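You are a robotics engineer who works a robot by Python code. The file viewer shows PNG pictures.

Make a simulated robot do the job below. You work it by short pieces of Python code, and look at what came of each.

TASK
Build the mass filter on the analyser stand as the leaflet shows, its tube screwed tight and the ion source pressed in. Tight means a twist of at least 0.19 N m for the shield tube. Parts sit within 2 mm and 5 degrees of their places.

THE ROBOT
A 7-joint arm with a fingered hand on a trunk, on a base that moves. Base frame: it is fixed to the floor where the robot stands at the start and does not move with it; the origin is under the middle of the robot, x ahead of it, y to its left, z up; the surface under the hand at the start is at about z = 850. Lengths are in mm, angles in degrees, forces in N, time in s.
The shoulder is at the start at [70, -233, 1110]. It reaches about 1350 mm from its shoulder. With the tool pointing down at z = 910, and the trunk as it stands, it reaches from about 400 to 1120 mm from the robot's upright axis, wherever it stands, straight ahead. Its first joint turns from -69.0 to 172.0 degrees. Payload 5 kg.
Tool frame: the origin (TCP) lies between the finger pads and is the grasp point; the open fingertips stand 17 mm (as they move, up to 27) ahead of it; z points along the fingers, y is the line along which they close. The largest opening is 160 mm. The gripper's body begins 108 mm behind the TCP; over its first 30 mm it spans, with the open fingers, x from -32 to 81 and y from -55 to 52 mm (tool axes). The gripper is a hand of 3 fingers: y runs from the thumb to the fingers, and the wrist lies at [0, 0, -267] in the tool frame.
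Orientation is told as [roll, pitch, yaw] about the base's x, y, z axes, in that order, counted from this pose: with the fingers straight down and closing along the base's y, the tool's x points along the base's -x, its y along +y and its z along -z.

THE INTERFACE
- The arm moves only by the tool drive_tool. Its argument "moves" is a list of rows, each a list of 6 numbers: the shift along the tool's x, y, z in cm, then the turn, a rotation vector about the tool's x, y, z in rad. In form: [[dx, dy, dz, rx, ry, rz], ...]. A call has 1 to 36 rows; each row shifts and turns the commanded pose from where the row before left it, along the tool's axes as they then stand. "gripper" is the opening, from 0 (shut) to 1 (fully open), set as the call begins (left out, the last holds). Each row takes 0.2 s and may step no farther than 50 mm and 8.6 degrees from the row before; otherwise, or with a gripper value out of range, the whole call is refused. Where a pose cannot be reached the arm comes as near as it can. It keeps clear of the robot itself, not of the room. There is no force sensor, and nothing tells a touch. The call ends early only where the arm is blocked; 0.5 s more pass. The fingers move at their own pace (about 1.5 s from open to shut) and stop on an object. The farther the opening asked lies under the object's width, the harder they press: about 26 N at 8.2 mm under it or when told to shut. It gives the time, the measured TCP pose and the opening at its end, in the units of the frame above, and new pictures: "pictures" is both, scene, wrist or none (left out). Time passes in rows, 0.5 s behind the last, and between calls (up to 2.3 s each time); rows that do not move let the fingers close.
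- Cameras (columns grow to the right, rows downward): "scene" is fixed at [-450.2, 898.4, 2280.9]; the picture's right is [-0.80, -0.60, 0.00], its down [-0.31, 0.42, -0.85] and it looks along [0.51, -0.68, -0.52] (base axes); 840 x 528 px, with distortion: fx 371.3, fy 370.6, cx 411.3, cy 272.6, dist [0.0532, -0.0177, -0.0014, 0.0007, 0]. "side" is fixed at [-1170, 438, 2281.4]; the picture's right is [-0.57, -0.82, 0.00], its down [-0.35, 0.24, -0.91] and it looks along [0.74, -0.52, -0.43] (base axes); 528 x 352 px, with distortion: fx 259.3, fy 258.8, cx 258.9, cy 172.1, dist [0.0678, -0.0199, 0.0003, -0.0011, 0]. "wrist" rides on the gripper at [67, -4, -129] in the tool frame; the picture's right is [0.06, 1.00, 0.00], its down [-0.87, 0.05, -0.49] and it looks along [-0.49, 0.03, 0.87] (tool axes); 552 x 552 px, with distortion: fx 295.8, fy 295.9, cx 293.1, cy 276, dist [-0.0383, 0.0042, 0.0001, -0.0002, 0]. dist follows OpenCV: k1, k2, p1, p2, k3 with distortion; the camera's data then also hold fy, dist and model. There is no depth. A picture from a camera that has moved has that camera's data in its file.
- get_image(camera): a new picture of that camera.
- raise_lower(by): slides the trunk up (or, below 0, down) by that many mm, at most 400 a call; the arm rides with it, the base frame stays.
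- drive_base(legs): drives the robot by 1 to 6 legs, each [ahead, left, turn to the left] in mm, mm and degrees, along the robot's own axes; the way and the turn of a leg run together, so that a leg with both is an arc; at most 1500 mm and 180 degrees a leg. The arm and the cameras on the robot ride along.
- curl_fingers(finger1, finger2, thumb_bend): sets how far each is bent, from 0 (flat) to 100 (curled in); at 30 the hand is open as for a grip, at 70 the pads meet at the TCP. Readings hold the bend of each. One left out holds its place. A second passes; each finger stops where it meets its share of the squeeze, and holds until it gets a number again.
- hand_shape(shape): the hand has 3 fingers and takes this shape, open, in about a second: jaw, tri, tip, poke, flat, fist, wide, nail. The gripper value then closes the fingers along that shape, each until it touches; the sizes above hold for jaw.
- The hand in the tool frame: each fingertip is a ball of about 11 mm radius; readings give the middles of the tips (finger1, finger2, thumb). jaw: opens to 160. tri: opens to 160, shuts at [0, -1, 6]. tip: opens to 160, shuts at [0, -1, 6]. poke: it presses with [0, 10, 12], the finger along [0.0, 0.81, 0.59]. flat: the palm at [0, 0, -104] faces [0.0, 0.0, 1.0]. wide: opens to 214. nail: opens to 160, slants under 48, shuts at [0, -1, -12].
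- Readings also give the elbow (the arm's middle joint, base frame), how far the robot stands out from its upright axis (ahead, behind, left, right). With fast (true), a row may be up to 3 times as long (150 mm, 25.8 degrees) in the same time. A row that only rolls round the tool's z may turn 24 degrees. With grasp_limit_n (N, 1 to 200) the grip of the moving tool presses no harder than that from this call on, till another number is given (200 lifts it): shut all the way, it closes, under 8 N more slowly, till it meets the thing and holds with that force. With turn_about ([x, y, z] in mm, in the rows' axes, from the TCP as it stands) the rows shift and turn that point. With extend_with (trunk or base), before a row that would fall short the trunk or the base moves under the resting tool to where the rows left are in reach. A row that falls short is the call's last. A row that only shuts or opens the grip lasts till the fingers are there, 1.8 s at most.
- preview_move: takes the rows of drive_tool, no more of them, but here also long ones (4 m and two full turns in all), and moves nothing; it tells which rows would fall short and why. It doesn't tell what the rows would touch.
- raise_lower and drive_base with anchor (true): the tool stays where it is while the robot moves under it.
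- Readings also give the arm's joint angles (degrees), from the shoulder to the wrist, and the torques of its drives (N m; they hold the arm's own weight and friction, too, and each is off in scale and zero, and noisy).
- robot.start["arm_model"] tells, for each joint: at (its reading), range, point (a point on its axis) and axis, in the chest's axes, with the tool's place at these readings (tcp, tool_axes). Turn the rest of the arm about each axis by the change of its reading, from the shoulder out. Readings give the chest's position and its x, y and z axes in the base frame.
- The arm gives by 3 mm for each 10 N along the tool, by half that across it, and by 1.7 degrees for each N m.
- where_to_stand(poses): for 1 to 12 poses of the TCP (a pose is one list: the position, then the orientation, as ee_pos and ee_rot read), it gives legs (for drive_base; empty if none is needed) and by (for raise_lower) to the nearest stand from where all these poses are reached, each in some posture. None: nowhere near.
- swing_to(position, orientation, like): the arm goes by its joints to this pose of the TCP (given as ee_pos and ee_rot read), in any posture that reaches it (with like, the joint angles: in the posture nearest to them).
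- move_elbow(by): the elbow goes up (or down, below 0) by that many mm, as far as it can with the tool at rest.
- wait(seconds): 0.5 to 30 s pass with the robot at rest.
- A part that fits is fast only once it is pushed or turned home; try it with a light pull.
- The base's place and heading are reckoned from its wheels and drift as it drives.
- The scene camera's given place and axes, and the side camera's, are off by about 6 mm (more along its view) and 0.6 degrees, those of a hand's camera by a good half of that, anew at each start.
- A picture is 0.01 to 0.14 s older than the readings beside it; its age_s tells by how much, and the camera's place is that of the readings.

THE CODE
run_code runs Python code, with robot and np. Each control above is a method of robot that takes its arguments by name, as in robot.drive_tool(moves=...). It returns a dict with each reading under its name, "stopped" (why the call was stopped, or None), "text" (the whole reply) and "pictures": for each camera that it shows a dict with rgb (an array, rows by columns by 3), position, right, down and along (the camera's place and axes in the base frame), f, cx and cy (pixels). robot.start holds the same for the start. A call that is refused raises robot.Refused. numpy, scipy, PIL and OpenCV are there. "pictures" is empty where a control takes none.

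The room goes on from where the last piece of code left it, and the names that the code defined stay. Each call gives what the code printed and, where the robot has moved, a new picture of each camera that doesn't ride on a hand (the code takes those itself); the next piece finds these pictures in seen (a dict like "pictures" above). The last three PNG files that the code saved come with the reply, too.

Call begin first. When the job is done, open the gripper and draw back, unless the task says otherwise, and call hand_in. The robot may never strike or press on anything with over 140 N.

Request:
begin()

```text
The code runs in /workdir/runs/start0.
time: 0.0
ee_pos: [630.3, 289.1, 1194.8]
ee_rot: [0.1, 0.3, -0.1]
width: 160.1
shape: jaw
bend: [30.0, 30.0, 30.0]
fingertips: [[15.1, 90.0, 6.8], [-15.4, 89.7, 7.9], [0.9, -92.3, 5.0]]
joint angles: [139.4, -9.0, -102.8, 75.8, -83.7, 52.1, 82.0]
joint torques: [24.76, 21.16, 14.11, -8.11, -0.13, 0.51, 0.16]
elbow: [433.5, -107.4, 1521.9]
trunk travel left (down, up): [-500.0, 440.0]
robot x, y, heading: [0.5, -0.1, -0.0]
stands out: [689.0, 280.0, 391.0, 313.0]
chest position: [3.4, 0.4, 1108.8]
chest axes: [[1.0, 0.0, -0.0039], [0.0, 1.0, 0.0003], [0.0039, -0.0003, 1.0]]
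at 0 s; pictures: scene, side
```

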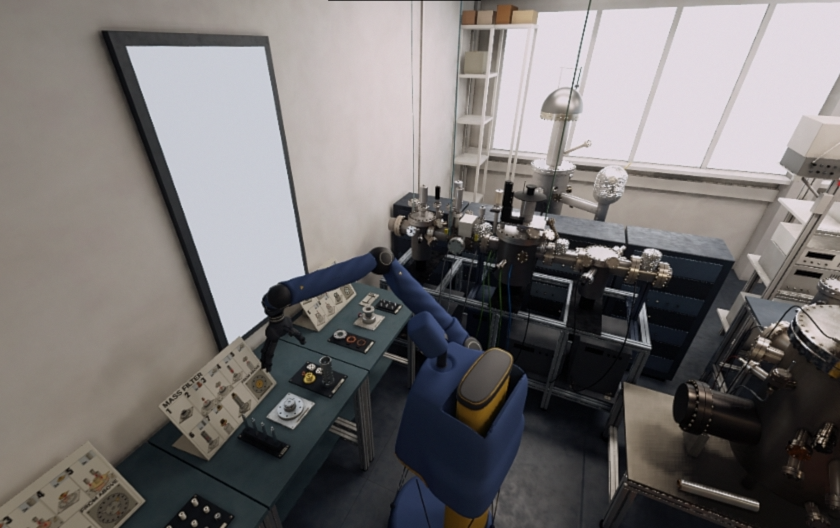

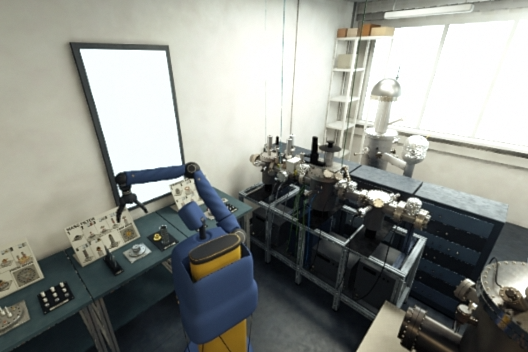

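```python
from PIL import Image
import cv2, json
print({k:v for k,v in robot.start.items() if k not in('pictures',)})
r=robot.get_image(camera='wrist')
print(r.keys())
p=r['pictures']['wrist']
print({k:v for k,v in p.items() if k!='rgb'})
Image.fromarray(p['rgb']).resize((1104,1104),Image.LANCZOS).save('w0.png')
s=robot.start['pictures']['scene']['rgb']
Image.fromarray(s[300:500,140:400]).resize((1300,1000),Image.LANCZOS).save('s0.png')
```

```text
{'stopped': None, 'text': 'time: 0.0\nee_pos: [630.3, 289.1, 1194.8]\nee_rot: [0.1, 0.3, -0.1]\nwidth: 160.1\nshape: jaw\nbend: [30.0, 30.0, 30.0]\nfingertips: [[15.1, 90.0, 6.8], [-15.4, 89.7, 7.9], [0.9, -92.3, 5.0]]\njoint angles: [139.4, -9.0, -102.8, 75.8, -83.7, 52.1, 82.0]\njoint torques: [24.76, 21.16, 14.11, -8.11, -0.13, 0.51, 0.16]\nelbow: [433.5, -107.4, 1521.9]\ntrunk travel left (down, up): [-500.0, 440.0]\nrobot x, y, heading: [0.5, -0.1, -0.0]\nstands out: [689.0, 280.0, 391.0, 313.0]\nchest position: [3.4, 0.4, 1108.8]\nchest axes: [[1.0, 0.0, -0.0039], [0.0, 1.0, 0.0003], [0.0039, -0.0003, 1.0]]', 'time': 0.0, 'ee_pos': [630.3, 289.1, 1194.8], 'ee_rot': [0.1, 0.3, -0.1], 'width': 160.1, 'shape': 'jaw', 'bend': [30.0, 30.0, 30.0], 'fingertips': [[15.1, 90.0, 6.8], [-15.4, 89.7, 7.9], [0.9, -92.3, 5.0]], 'joint angles': [139.4, -9.0, -102.8, 75.8, -83.7, 52.1, 82.0], 'joint torques': [24.76, 21.16, 14.11, -8.11, -0.13, 0.51, 0.16], 'elbow': [433.5, -107.4, 1521.9], 'trunk travel left (down, up)': [-500.0, 440.0], 'robot x, y, heading': [0.5, -0.1, -0.0], 'stands out': [689.0, 280.0, 391.0, 313.0], 'chest position': [3.4, 0.4, 1108.8], 'chest axes': [[1.0, 0.0, -0.0039], [0.0, 1.0, 0.0003], [0.0039, -0.0003, 1.0]], 'arm_model': {'at': [139.43, -8.96, -102.81, 75.82, -83.66, 52.1, 81.97], 'range': [[-66.0, 170.0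], [-23.0, 147.0], [-147.0, 147.0], [2.0, 144.0], [-84.0, 84.0], [-115.0, 115.0], [-172.0, 172.0]], 'point': [[65.7, -144.9, 0.8], [65.7, -232.9, 0.9], [173.4, -206.6, 127.7], [427.5, -109.0, 413.8], [545.7, 300.1, 415.2], [619.8, 289.7, 357.9], [620.1, 289.6, 302.9]], 'axis': [[0.0, -1.0, 0.0003], [0.7621, -0.0002, -0.6475], [0.6396, 0.1559, 0.7528], [-0.7655, 0.2191, 0.605], [0.6028, -0.0848, 0.7934], [0.1393, 0.9903, 0.0], [0.0069, -0.001, -1.0]], 'slides': [False, False, False, False, False, False, False], 'tcp': [621.6, 289.4, 91.2], 'tool_axes': [[-1.0, -0.0004, -0.0069], [-0.0004, 1.0, -0.001], [0.0069, -0.001, -1.0]]}}
dict_keys(['stopped', 'text', 'taken', 'pictures'])
{'position': array([ 565.2,  286.4, 1324.7]), 'right': array([-6.25e-02,  9.98e-01,  7.00e-04]), 'down': array([0.8695, 0.0542, 0.4908]), 'along': array([ 0.4899,  0.0313, -0.8713]), 'f': 295.8, 'cx': 293.1, 'cy': 276.0, 'fy': 295.9, 'dist': array([-0.0383,  0.0042,  0.0001, -0.0002,  0.    ]), 'model': 'radial', 'age_s': 0.12}
at 0 s; pictures: w0.png, s0.png
```

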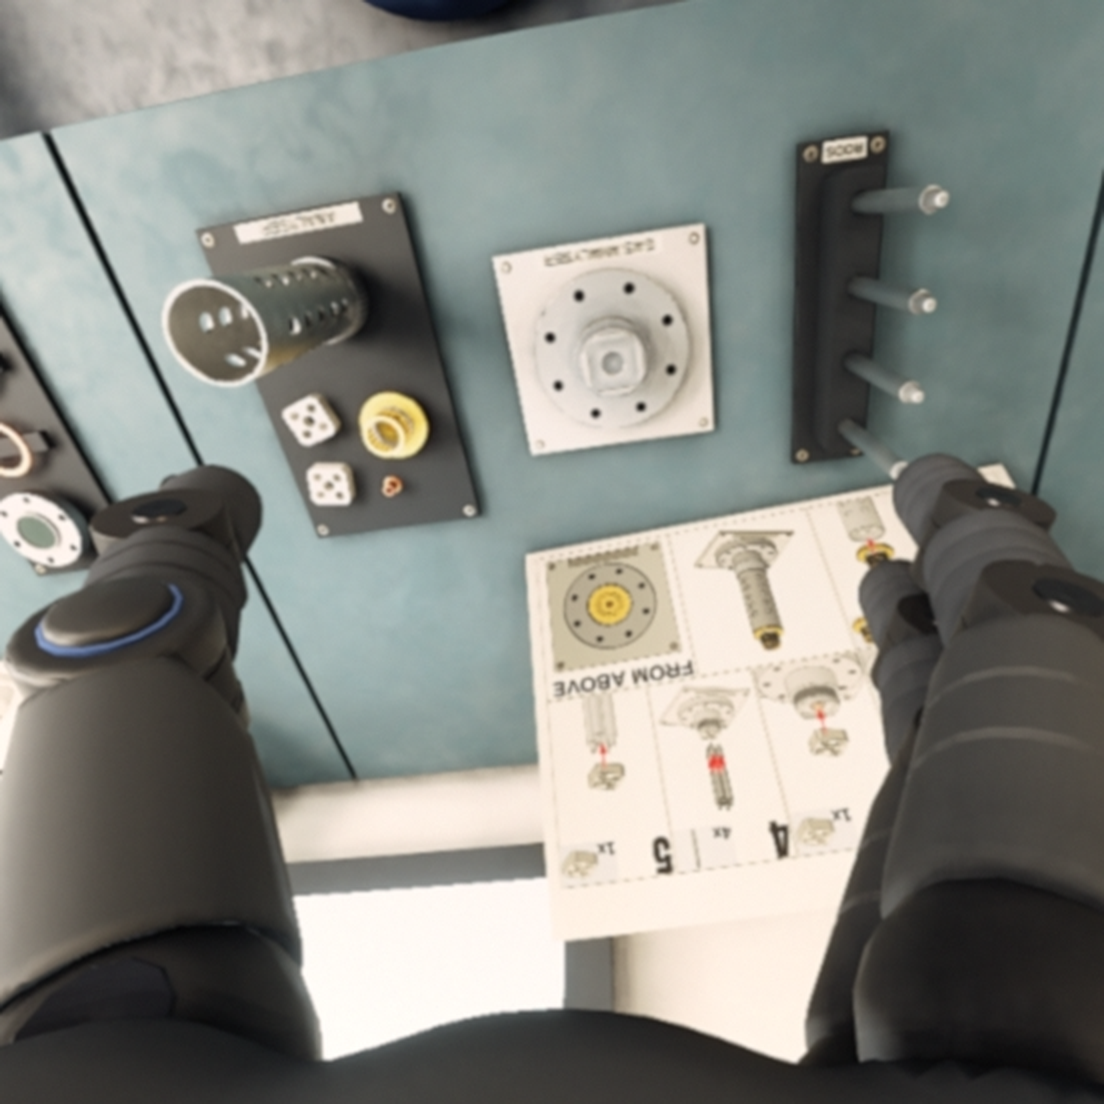

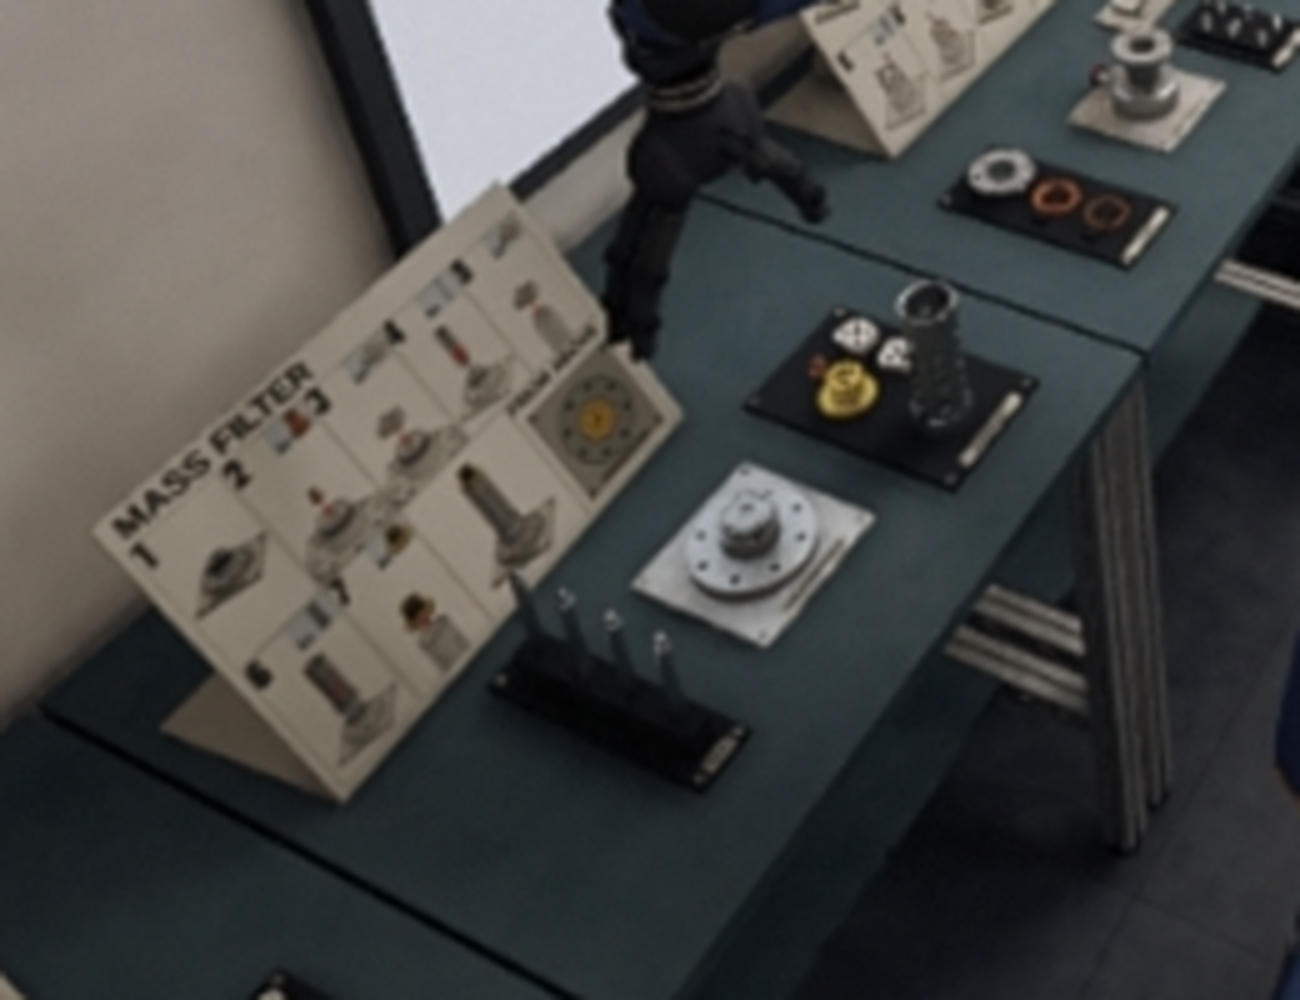

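```python
from scipy.spatial.transform import Rotation as Rot
import pickle, os
np.set_printoptions(precision=2,suppress=True,linewidth=150)
R0=np.diag([-1.,1,-1])
def rpy2R(r): return Rot.from_euler('xyz',r,degrees=True).as_matrix()@R0
def R2rpy(R): return Rot.from_matrix(R@R0.T).as_euler('xyz',degrees=True)
S={'last':robot.start}
def upd(r):
    if 'ee_pos' in r: S['last']=r
    return r
def pose():
    r=S['last']; return np.array(r['ee_pos'],float), rpy2R(r['ee_rot'])
def K(p): return np.array([[p['f'],0,p['cx']],[0,p.get('fy',p['f']),p['cy']],[0,0,1.]])
def Rc(p):
    M=np.array([p['right'],p['down'],p['along']],float).T
    u,s,vt=np.linalg.svd(M); return u@vt
def ray(p,uv):
    x=cv2.undistortPoints(np.array(uv,float).reshape(-1,1,2),K(p),np.array(p['dist'],float)).reshape(-1,2)
    d=np.c_[x,np.ones(len(x))]@Rc(p).T
    return d/np.linalg.norm(d,axis=1)[:,None]
def onz(p,uv,z):
    d=ray(p,uv); o=np.array(p['position'],float)
    return o+d*((z-o[2])/d[:,2])[:,None]
def proj(p,P):
    P=np.array(P,float).reshape(-1,3); c=(P-np.array(p['position']))@Rc(p)
    uv,_=cv2.projectPoints(c,np.zeros(3),np.zeros(3),K(p),np.array(p['dist'],float))
    return uv.reshape(-1,2)
def tri(obs):
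    A=np.zeros((3,3));b=np.zeros(3);L=[]
    for p,uv in obs:
        d=ray(p,[uv])[0];o=np.array(p['position'],float);M=np.eye(3)-np.outer(d,d);A+=M;b+=M@o;L.append((M,o))
    X=np.linalg.solve(A,b)
    return X,[float(np.linalg.norm(M@(X-o))) for M,o in L]
P,R=pose()
print('cam in tool',R.T@(p['position']-P)); print(R.T@Rc(p))
W={'w0':p}
for n,uv in dict(stand=(611,362),tube=(322,300),sp1=(310,420),sp2=(331,484),cup=(392,486),ion=(394,425),rod0=(855,202),rod3=(845,428),leafBR=(527,553),leafBL=(1003,465),edge1=(0,140),edge2=(690,0)).items():
    print(n,onz(p,[np.array(uv)/2-0.25],860 if n not in('stand',) else 895))
print(robot.drive_tool.__doc__)
```

```text
cam in tool [  65.77   -2.59 -129.56]
[[ 0.06 -0.87 -0.49]
 [ 1.    0.06  0.03]
 [ 0.   -0.5   0.87]]
stand [[651.23 309.34 895.  ]]
tube [[625.99  95.59 860.  ]]
sp1 [[717.82  72.43 860.  ]]
sp2 [[773.17  81.47 860.  ]]
cup [[771.94 133.61 860.  ]]
ion [[718.18 140.33 860.  ]]
rod0 [[539.21 469.84 860.  ]]
rod3 [[697.51 505.42 860.  ]]
leafBR [[830.34 249.36 860.  ]]
leafBL [[719.51 650.2  860.  ]]
edge1 [[ 533.66 -109.9   860.  ]]
edge2 [[440.37 341.48 860.  ]]
None
at 0 s; pictures: none, as the robot has not moved
```

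```python
CMD={'P':pose()[0].copy(),'R':pose()[1].copy()}
LOG=[]
def rows_to(P1,R1,P0=None,R0_=None,step=30.,rstep=6.,nmin=1):
    P0=CMD['P'] if P0 is None else P0; Ra=CMD['R'] if R0_ is None else R0_
    rv=Rot.from_matrix(Ra.T@R1).as_rotvec()
    n=max(nmin,int(np.ceil(np.linalg.norm(P1-P0)/step-1e-9)),int(np.ceil(np.degrees(np.linalg.norm(rv))/rstep-1e-9)),1)
    rows=[];Rk=Ra.copy()
    for k in range(n):
        d=Rk.T@((P1-P0)/n)
        rows.append(list(map(float,np.r_[d/10,rv/n])))
        Rk=Rk@Rot.from_rotvec(rv/n).as_matrix()
    return rows
def show(r,tag=''):
    P,R=pose()
    e=P-CMD['P']; er=np.degrees(Rot.from_matrix(R@CMD['R'].T).as_rotvec())
    print(tag,'t',r.get('time'),'pos',r['ee_pos'],'rot',r['ee_rot'],'w',r['width'],'err',e,er,'STOP:'+str(r['stopped']) if r['stopped'] else '')
def run_rows(rows,**kw):
    r=None
    for i in range(0,len(rows),36):
        r=upd(robot.drive_tool(moves=rows[i:i+36],**kw))
        for row in rows[i:i+36]:
            CMD['P']=CMD['P']+CMD['R']@(np.array(row[:3])*10)
            CMD['R']=CMD['R']@Rot.from_rotvec(row[3:]).as_matrix()
        LOG.append((CMD['P'].copy(),CMD['R'].copy(),{k:v for k,v in r.items() if k!='pictures'}))
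        if r['stopped']:
            print('STOPPED',r['text']); CMD['P'],CMD['R']=pose(); raise RuntimeError('stopped')
    return r
def goto(P1=None,R1=None,step=30.,rstep=6.,hold=0,quiet=False,**kw):
    P1=CMD['P'] if P1 is None else np.array(P1,float)
    if R1 is None: R1=CMD['R']
    R1=np.array(R1,float)
    if R1.shape==(3,): R1=rpy2R(R1)
    rows=rows_to(P1,R1,step=step,rstep=rstep)+[[0.]*6]*hold
    r=run_rows(rows,**kw)
    if not quiet: show(r)
    return r
def rel(d,**kw): return goto(CMD['P']+np.array(d,float),**kw)
def snap(name,scale=2,rot180=False,save=True):
    p=robot.get_image(camera='wrist')['pictures']['wrist']
    p['ee']=pose(); p['cmd']=(CMD['P'].copy(),CMD['R'].copy()); p['rd']={k:v for k,v in S['last'].items() if k!='pictures'}
    W[name]=p
    if save:
        im=Image.fromarray(p['rgb']).resize((552*scale,552*scale),Image.LANCZOS)
        if rot180: im=im.rotate(180)
        im.save(name+'.png')
    return p
r=upd(robot.hand_shape(shape='wide')); show(r)
print(robot.preview_move(moves=rows_to(np.array([690,420,1130.]),rpy2R([0,-12,12])))['text'])
```

```text
t 0.9 pos [630.2, 289.0, 1194.9] rot [0.1, 0.3, -0.1] w 212.8 err [-0.1 -0.1  0.1] [0. 0. 0.] 
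would fall short: row 4, 6 (row 4: the arm would meet the robot's body; short by 17.0 mm and 2.0 degrees; the last pose is in reach with the trunk moved by 50.0 mm; with extend_with the robot looks for a place from which the rows are in reach)
fingertips at the last pose, as now bent (base frame): [[648.0, 532.0, 1139.0], [677.0, 538.0, 1145.0], [711.0, 302.0, 1148.0]]
at 1 s; pictures: scene, side
```

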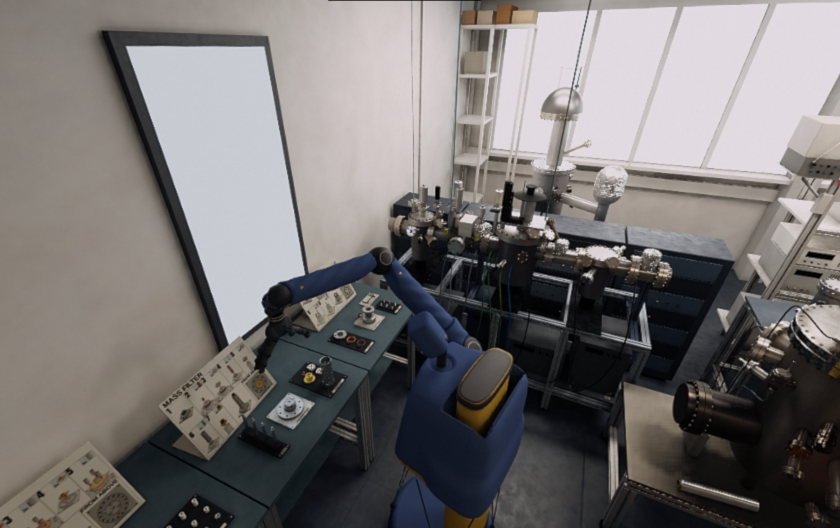

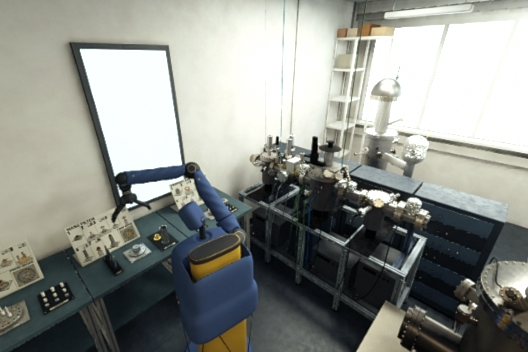

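```python
r=upd(robot.drive_base(legs=[[0,0,12],[0,340,0]],anchor=True)); print(r['text'])
```

```text
time: 10.3
ee_pos: [633.4, 282.3, 1195.0]
ee_rot: [0.2, 0.0, -0.1]
width: 214.1
shape: wide
bend: [8.0, 8.0, 0.0]
fingertips: [[14.7, 117.6, -10.9], [-15.7, 117.9, -10.4], [0.2, -119.3, -14.6]]
joint angles: [149.0, 29.9, -122.6, 101.8, -83.6, 47.8, 71.6]
joint torques: [23.06, -14.68, 16.99, -7.53, -0.09, 0.42, 0.14]
elbow: [370.7, -69.4, 1528.1]
trunk travel left (down, up): [-500.0, 440.0]
robot x, y, heading: [-72.1, 333.1, 11.7]
stands out: [742.0, 280.0, 280.0, 587.0]
chest position: [-63.8, 329.1, 1109.8]
chest axes: [[0.9786, 0.2055, -0.0036], [-0.2055, 0.9787, 0.0036], [0.0043, -0.0028, 1.0]]
at 10 s; pictures: scene, side
```

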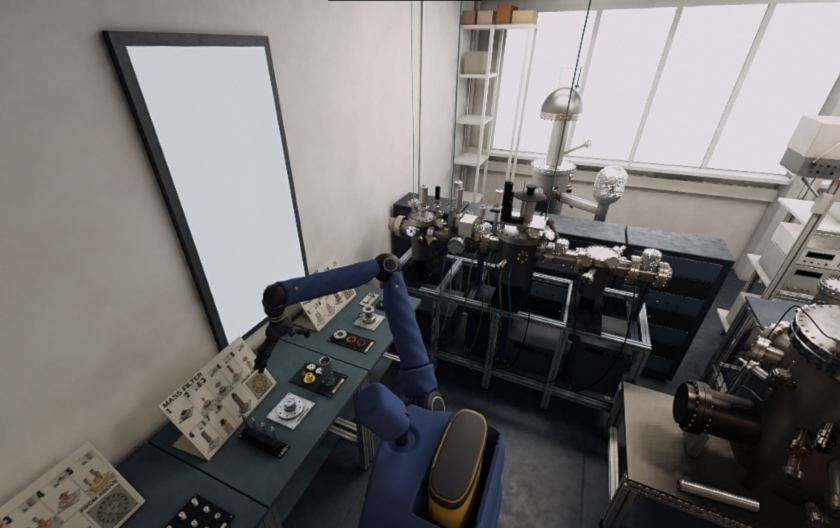

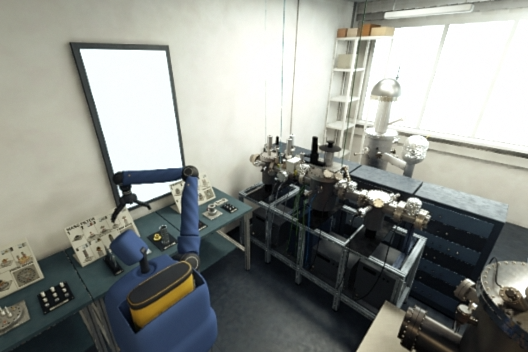

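```python
r=upd(robot.raise_lower(by=250,anchor=True)); print(r['text'])
CMD['P'],CMD['R']=pose()
print(robot.preview_move(moves=rows_to(np.array([690,420,1130.]),rpy2R([0,-12,12])))['text'])
```

```text
time: 14.6
ee_pos: [633.7, 283.7, 1194.2]
ee_rot: [0.2, 0.0, -0.1]
width: 214.1
shape: wide
bend: [8.0, 8.0, 0.0]
fingertips: [[14.7, 117.6, -10.9], [-15.7, 117.9, -10.4], [0.2, -119.3, -14.6]]
joint angles: [132.7, 35.7, -123.8, 116.7, -68.9, 26.8, 87.9]
joint torques: [26.36, -13.78, 20.03, -4.6, -0.17, 0.51, 0.16]
elbow: [465.8, -104.7, 1666.7]
trunk travel left (down, up): [-750.0, 190.0]
robot x, y, heading: [-72.1, 333.0, 11.7]
stands out: [735.0, 280.0, 280.0, 637.0]
chest position: [-62.2, 328.2, 1359.4]
chest axes: [[0.9787, 0.2055, -0.0041], [-0.2055, 0.9787, 0.0037], [0.0048, -0.0028, 1.0]]
every row is in reach
fingertips at the last pose, as now bent (base frame): [[647.0, 533.0, 1139.0], [675.0, 539.0, 1146.0], [710.0, 304.0, 1147.0]]
at 15 s; pictures: scene, side
```

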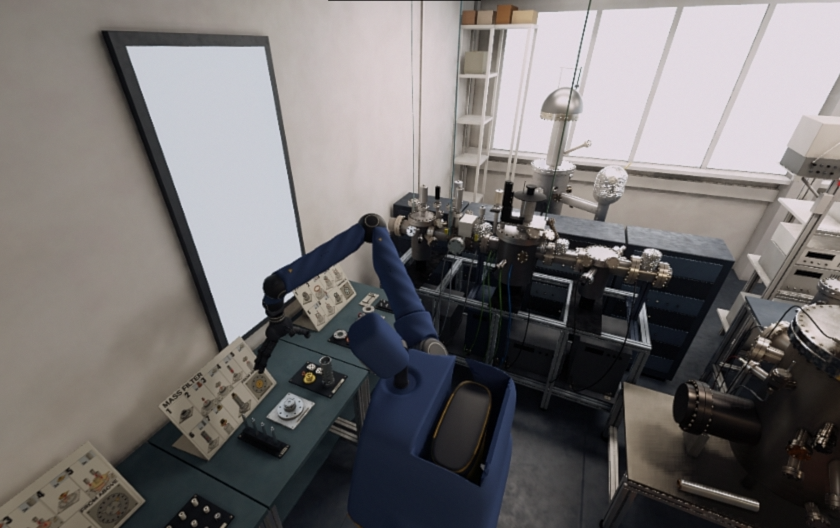

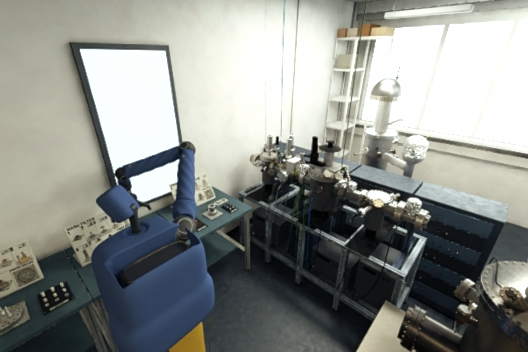

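```python
goto([700,420,1130],[0,-25,12],hold=2)
p=snap('w1',rot180=True); print(S['last']['joint angles'])
```

```text
t 17.1 pos [699.4, 421.1, 1132.5] rot [-0.1, -24.9, 12.0] w 214.1 err [-0.6  1.1  2.5] [-0.11  0.08 -0.04] 
[125.5, 24.3, -122.9, 118.2, -60.4, -4.6, 89.7]
at 17 s; pictures: scene, side, w1.png
```

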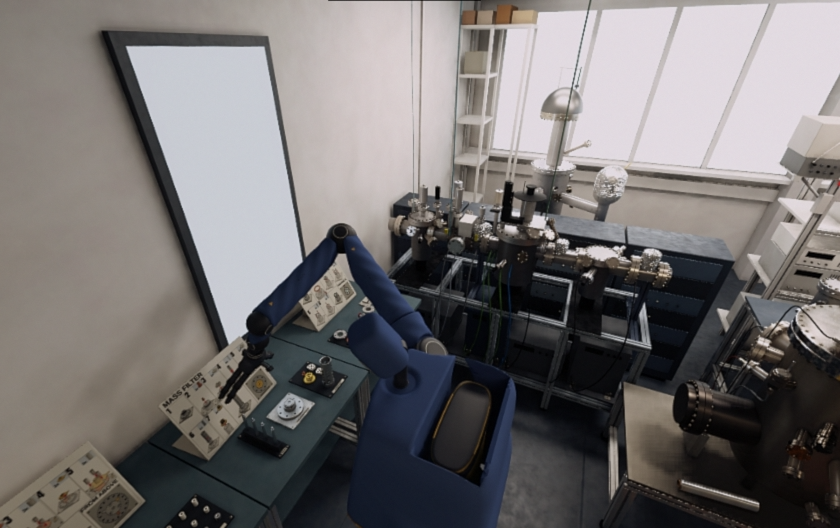

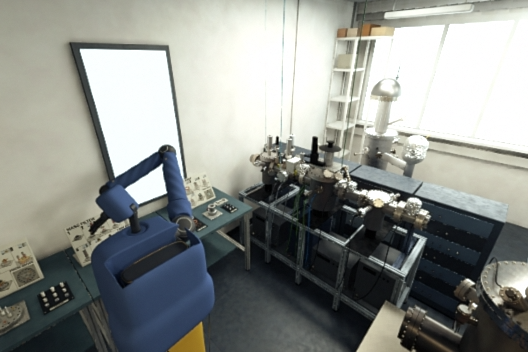

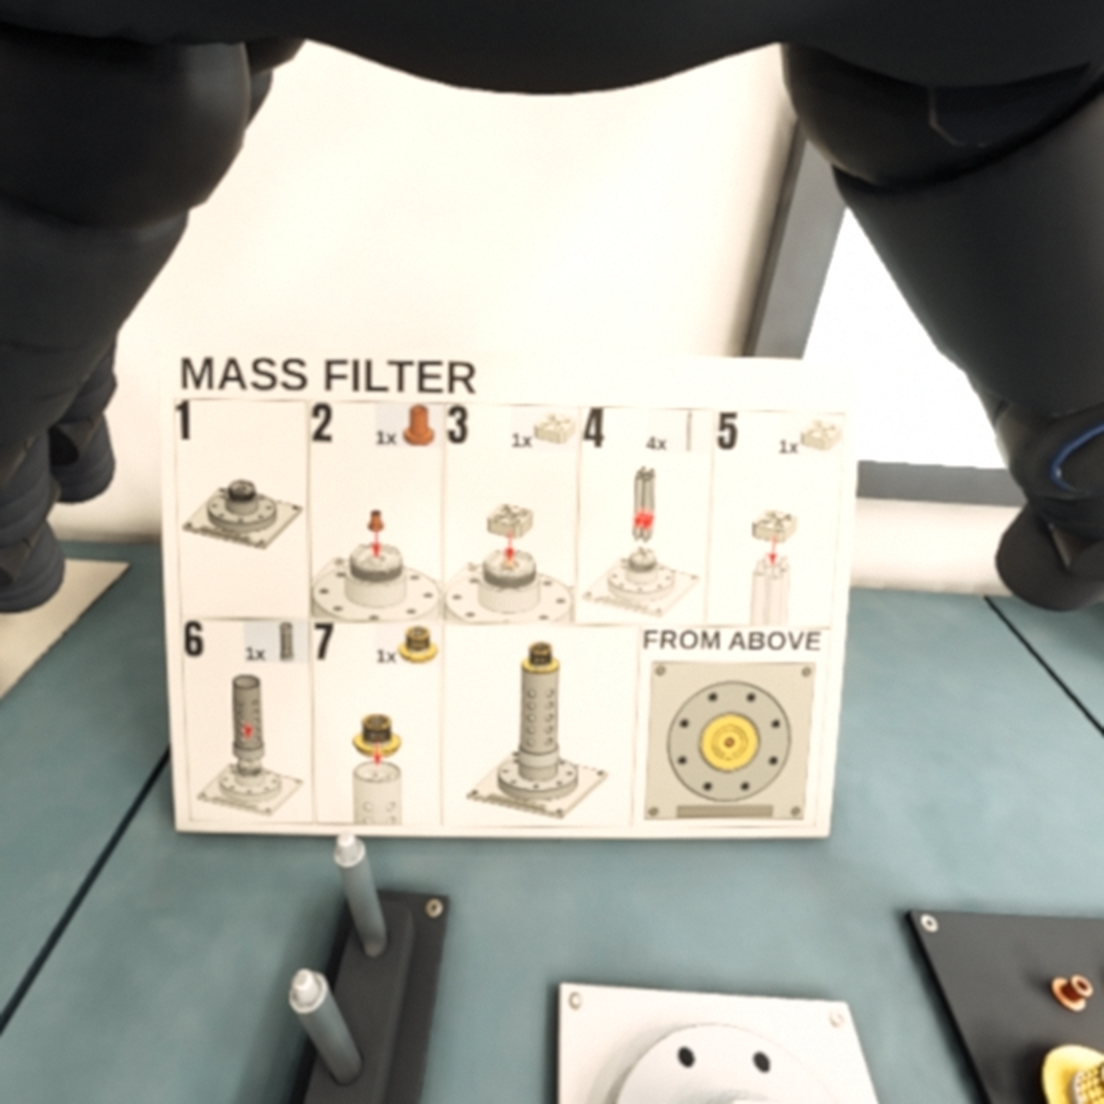

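```python
def u180(x,y,s=2): return (np.array([552*s-x,552*s-y])/s-0.5)
def u0(x,y,s=2): return np.array([x,y])/s-0.5
print('BR',tri([(W['w0'],u0(527,553)),(W['w1'],u180(829,836))]))
print('BL',tri([(W['w0'],u0(1003,465)),(W['w1'],u180(176,829))]))
print('TR',tri([(W['w0'],u0(556,941)),(W['w1'],u180(861,362))]))
print('5',tri([(W['w0'],u0(662,855)),(W['w1'],u180(727,431))]))
print('4',tri([(W['w0'],u0(779,838)),(W['w1'],u180(594,428))]))
print('rod3 top',tri([(W['w0'],u0(900,470)),(W['w1'],u180(346,838))]))
print('rod2 top',tri([(W['w0'],u0(918,396)),(W['w1'],u180(303,976))]))
print('plate',tri([(W['w0'],u0(531,456)),(W['w1'],u180(847,1002))]))
```

```text
BR (array([818.79, 251.07, 882.34]), [1.5044728211608116, 1.5044728211607112])
BL (array([692.96, 587.05, 940.53]), [0.5448491136173491, 0.5448491136175524])
TR (array([ 961.02,  290.89, 1122.84]), [1.13718293799592, 1.137182937995911])
5 (array([ 922.41,  357.66, 1086.53]), [0.8881741299672739, 0.8881741299670725])
4 (array([ 900.75,  430.69, 1086.63]), [0.9582805227041243, 0.9582805227042364])
rod3 top (array([ 681.36,  477.57, 1006.07]), [3.4772192928856254, 3.477219292885802])
rod2 top (array([ 635.88,  467.45, 1014.26]), [2.4815318639603254, 2.481531863960278])
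plate (array([731.95, 252.44, 877.79]), [0.921213754002993, 0.9212137540029145])
at 17 s; pictures: none, as the robot has not moved
```

```python
nv=np.array([np.cos(np.radians(12)),np.sin(np.radians(12)),0]);tv=np.array([-nv[1],nv[0],0])
def nt(n,t,z): return nv*n+tv*t+np.array([0,0,z])
goto(nt(870,340,1060),[0,-15,12],hold=2); p=snap('w2',rot180=True,scale=3)
goto(nt(870,200,1060),[0,-15,12],hold=2); p=snap('w3',rot180=True,scale=3)
```

```text
t 18.9 pos [779.0, 514.3, 1062.1] rot [0.2, -15.1, 11.8] w 214.1 err [-1.3   0.85  2.1 ] [ 0.21 -0.06 -0.15] 
 t 20.7 pos [808.0, 379.8, 1060.5] rot [0.2, -15.1, 11.7] w 214.1 err [-1.41  3.29  0.5 ] [ 0.21 -0.06 -0.25]
at 21 s; pictures: scene, side, w2.png, w3.png
```

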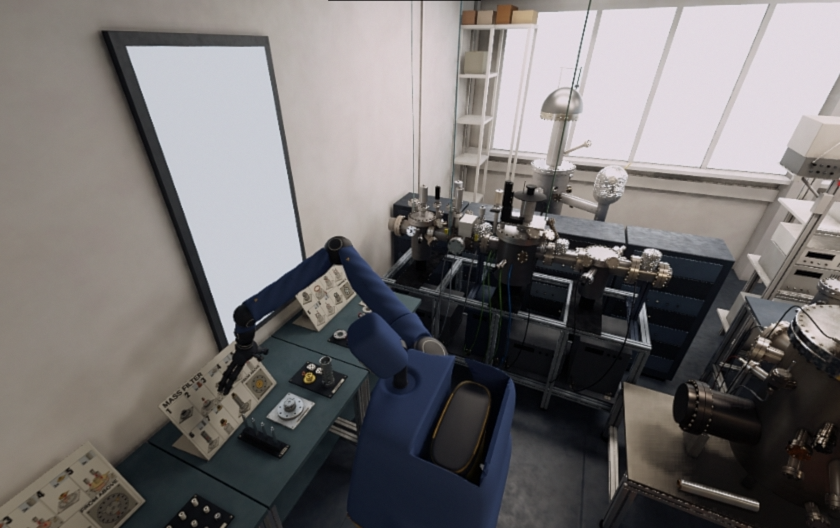

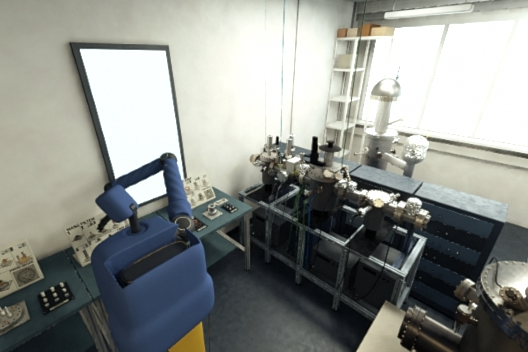

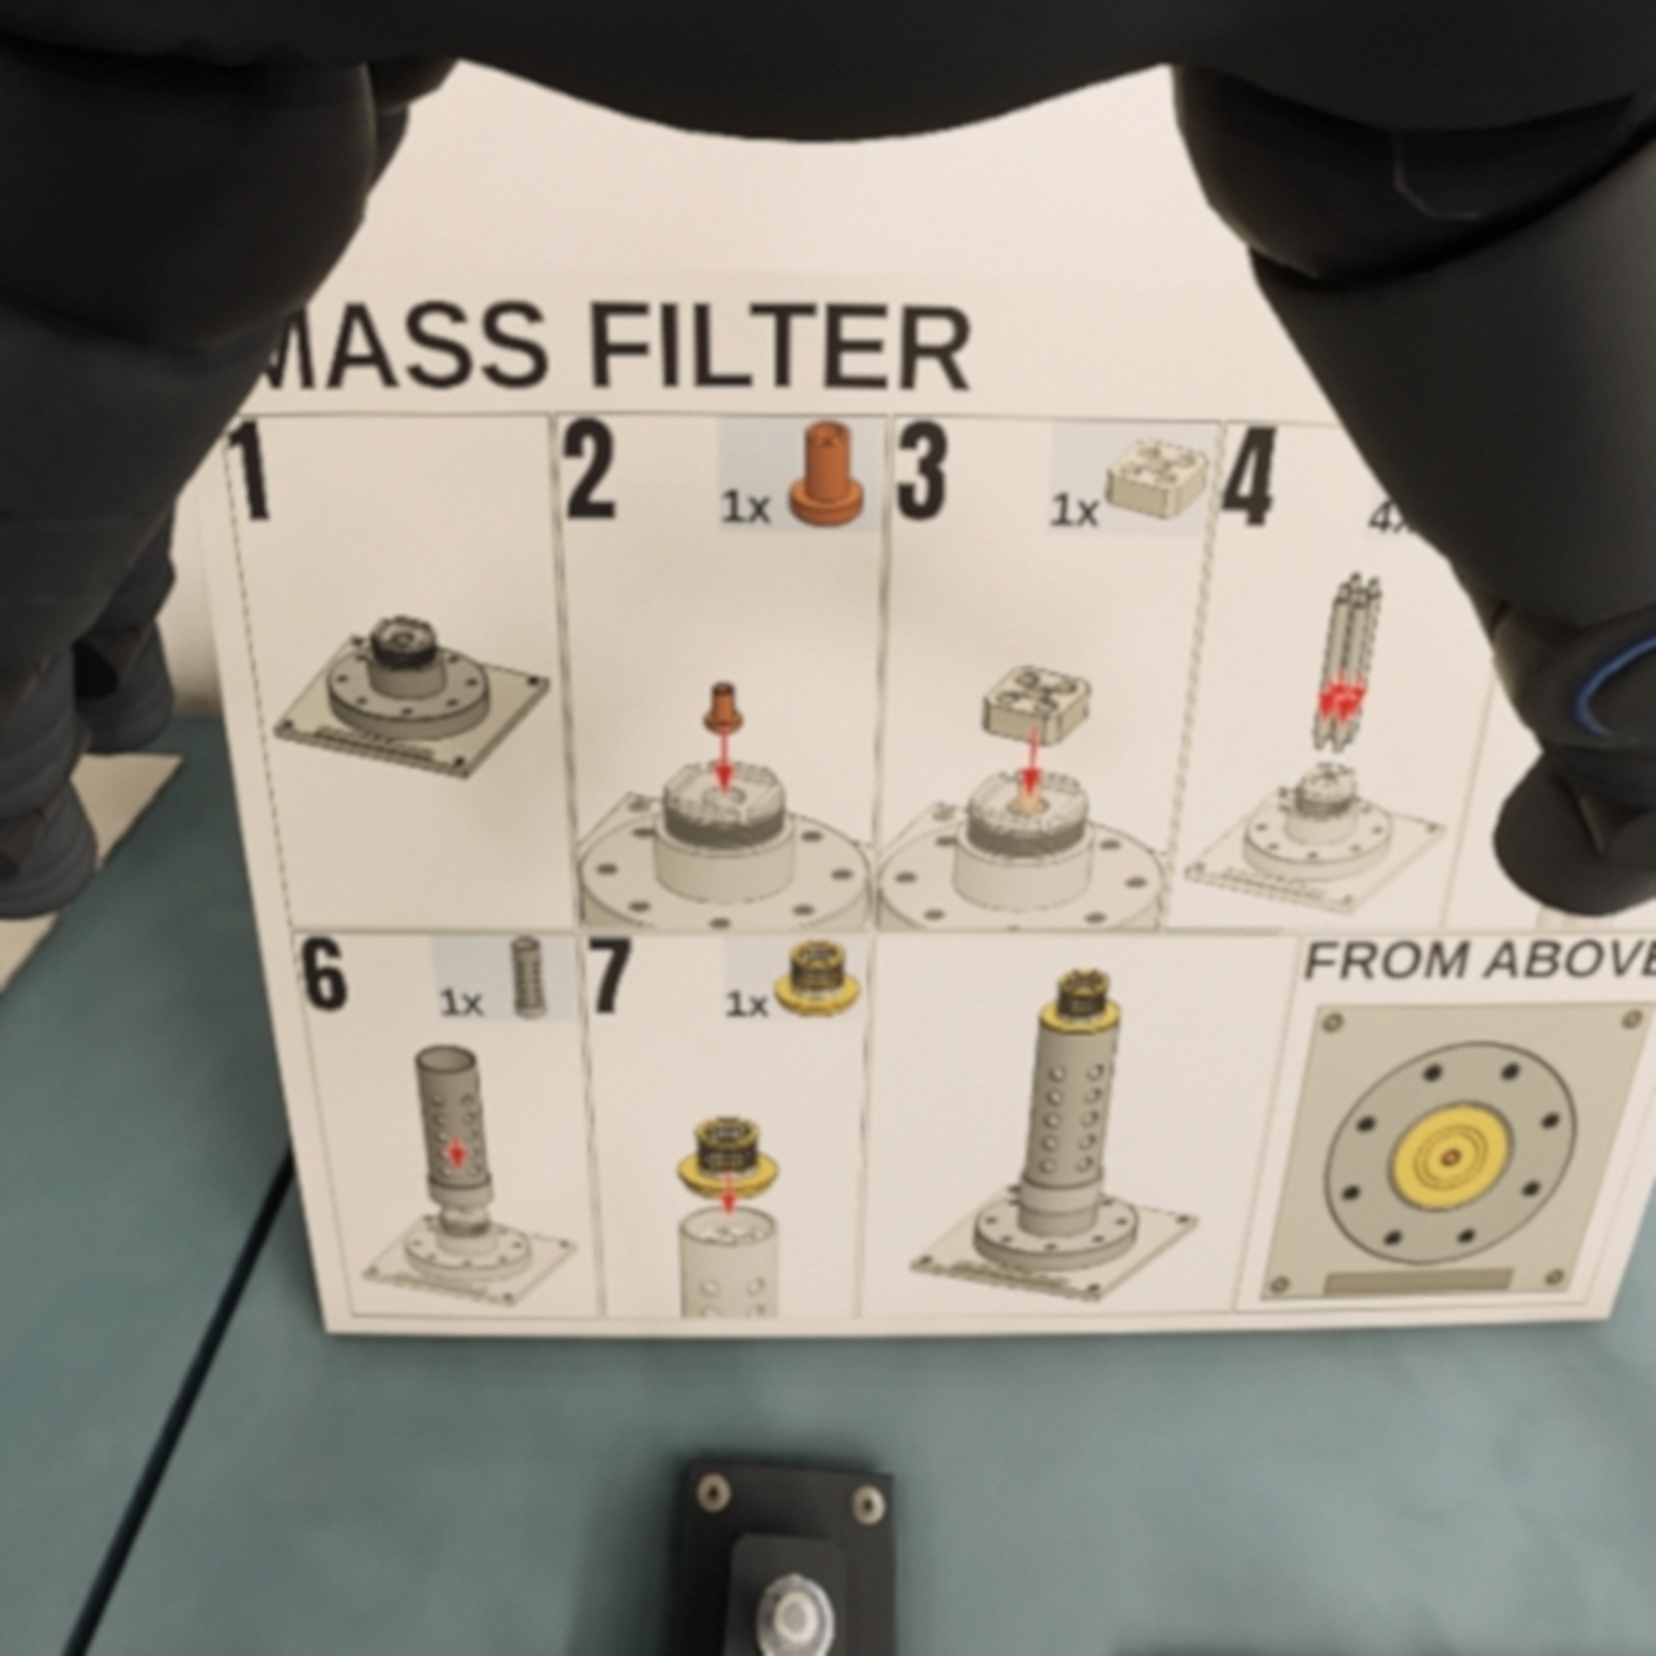

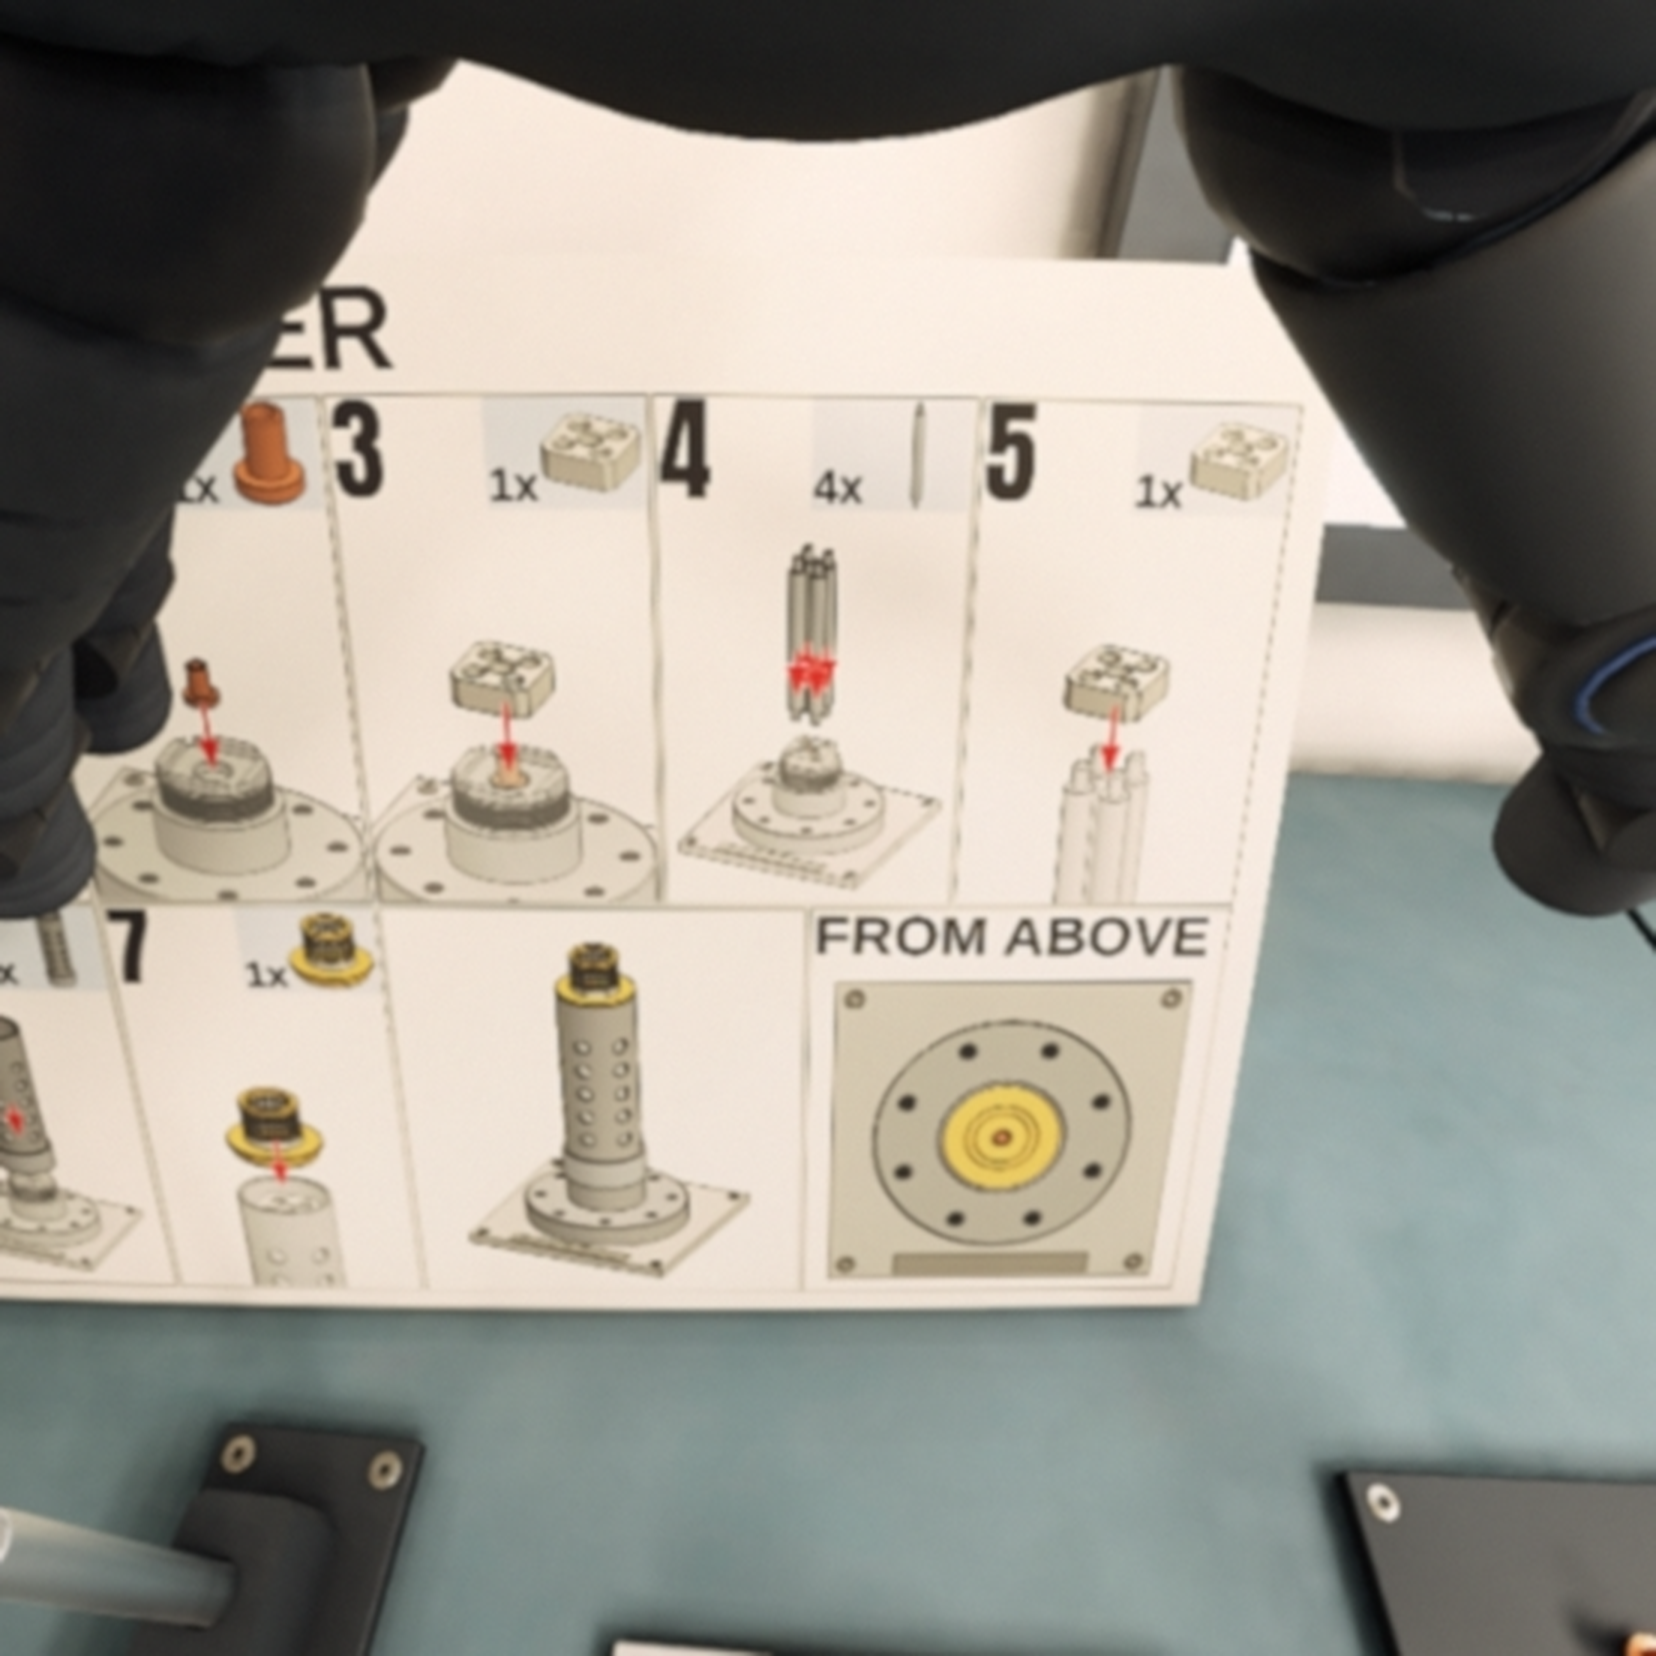

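```python
views={'a0':([680,310,1060],[0,0,12]),'a1':([700,130,1060],[0,0,12]),'a2':([740,130,1070],[0,0,-30]),'a3':([660,290,1060],[0,0,-30]),
'a4':([640,340,1060],[0,0,55]),'a5':([620,440,1070],[0,0,12]),'a6':([620,230,1150],[0,0,12]),'a7':([700,180,1070],[0,0,55])}
for k,(P1,R1) in views.items():
    goto(P1,R1,hold=3); snap(k,save=False); print(S['last']['joint angles'])
def sheet(names,fn,cols=2,scale=1.5):
    n=int(552*scale); rows=(len(names)+cols-1)//cols
    im=Image.new('RGB',(n*cols,n*rows))
    for i,k in enumerate(names): im.paste(Image.fromarray(W[k]['rgb']).resize((n,n),Image.LANCZOS),((i%cols)*n,(i//cols)*n))
    im.save(fn)
sheet(['a0','a1','a2','a3'],'sh1.png');sheet(['a4','a5','a6','a7'],'sh2.png')
```

```text
t 22.5 pos [680.0, 310.1, 1062.2] rot [-0.1, -0.1, 12.0] w 214.1 err [0.  0.1 2.2] [-0.08 -0.12 -0.  ] 
[120.6, 31.9, -126.1, 110.8, -63.7, 17.1, 74.7]
 t 24.5 pos [699.7, 132.2, 1061.8] rot [-0.1, 0.0, 12.0] w 214.1 err [-0.3  2.2  1.8] [-0.1  -0.02 -0.  ] 
[123.7, 48.4, -130.0, 111.9, -69.6, 14.8, 58.4]
 t 26.7 pos [738.3, 131.5, 1072.6] rot [0.1, 0.2, -29.7] w 214.1 err [-1.7  1.5  2.6] [0.19 0.12 0.3 ] 
[120.9, 47.4, -126.6, 105.5, -72.2, 16.0, 95.6]
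 t 28.6 pos [656.7, 289.5, 1060.6] rot [-0.1, 0.0, -29.8] w 214.1 err [-3.3 -0.5  0.6] [-0.09  0.05  0.2 ] 
[117.2, 36.7, -119.8, 114.2, -69.8, 14.1, 116.1]
 t 32.3 pos [637.6, 341.7, 1060.7] rot [0.0, -0.1, 55.0] w 214.1 err [-2.4  1.7  0.7] [ 0.08 -0.06  0.  ] 
[120.8, 29.8, -124.6, 115.1, -62.8, 16.2, 38.0]
 t 34.6 pos [617.2, 440.5, 1071.3] rot [0.1, 0.0, 12.2] w 214.1 err [-2.8  0.5  1.3] [0.1  0.02 0.2 ] 
[116.4, 22.2, -116.5, 111.4, -66.4, 16.8, 86.7]
 t 37.2 pos [617.1, 231.0, 1153.2] rot [0.1, 0.0, 12.2] w 214.1 err [-2.9  1.   3.2] [0.1  0.02 0.2 ] 
[128.3, 43.0, -121.2, 121.2, -72.9, 21.1, 73.5]
 t 39.4 pos [697.1, 180.8, 1070.8] rot [0.1, -0.1, 55.0] w 214.1 err [-2.9  0.8  0.8] [0.14 0.02 0.  ] 
[123.8, 43.5, -129.7, 111.7, -67.4, 16.5, 19.9]
at 39 s; pictures: scene, side, sh1.png, sh2.png
```

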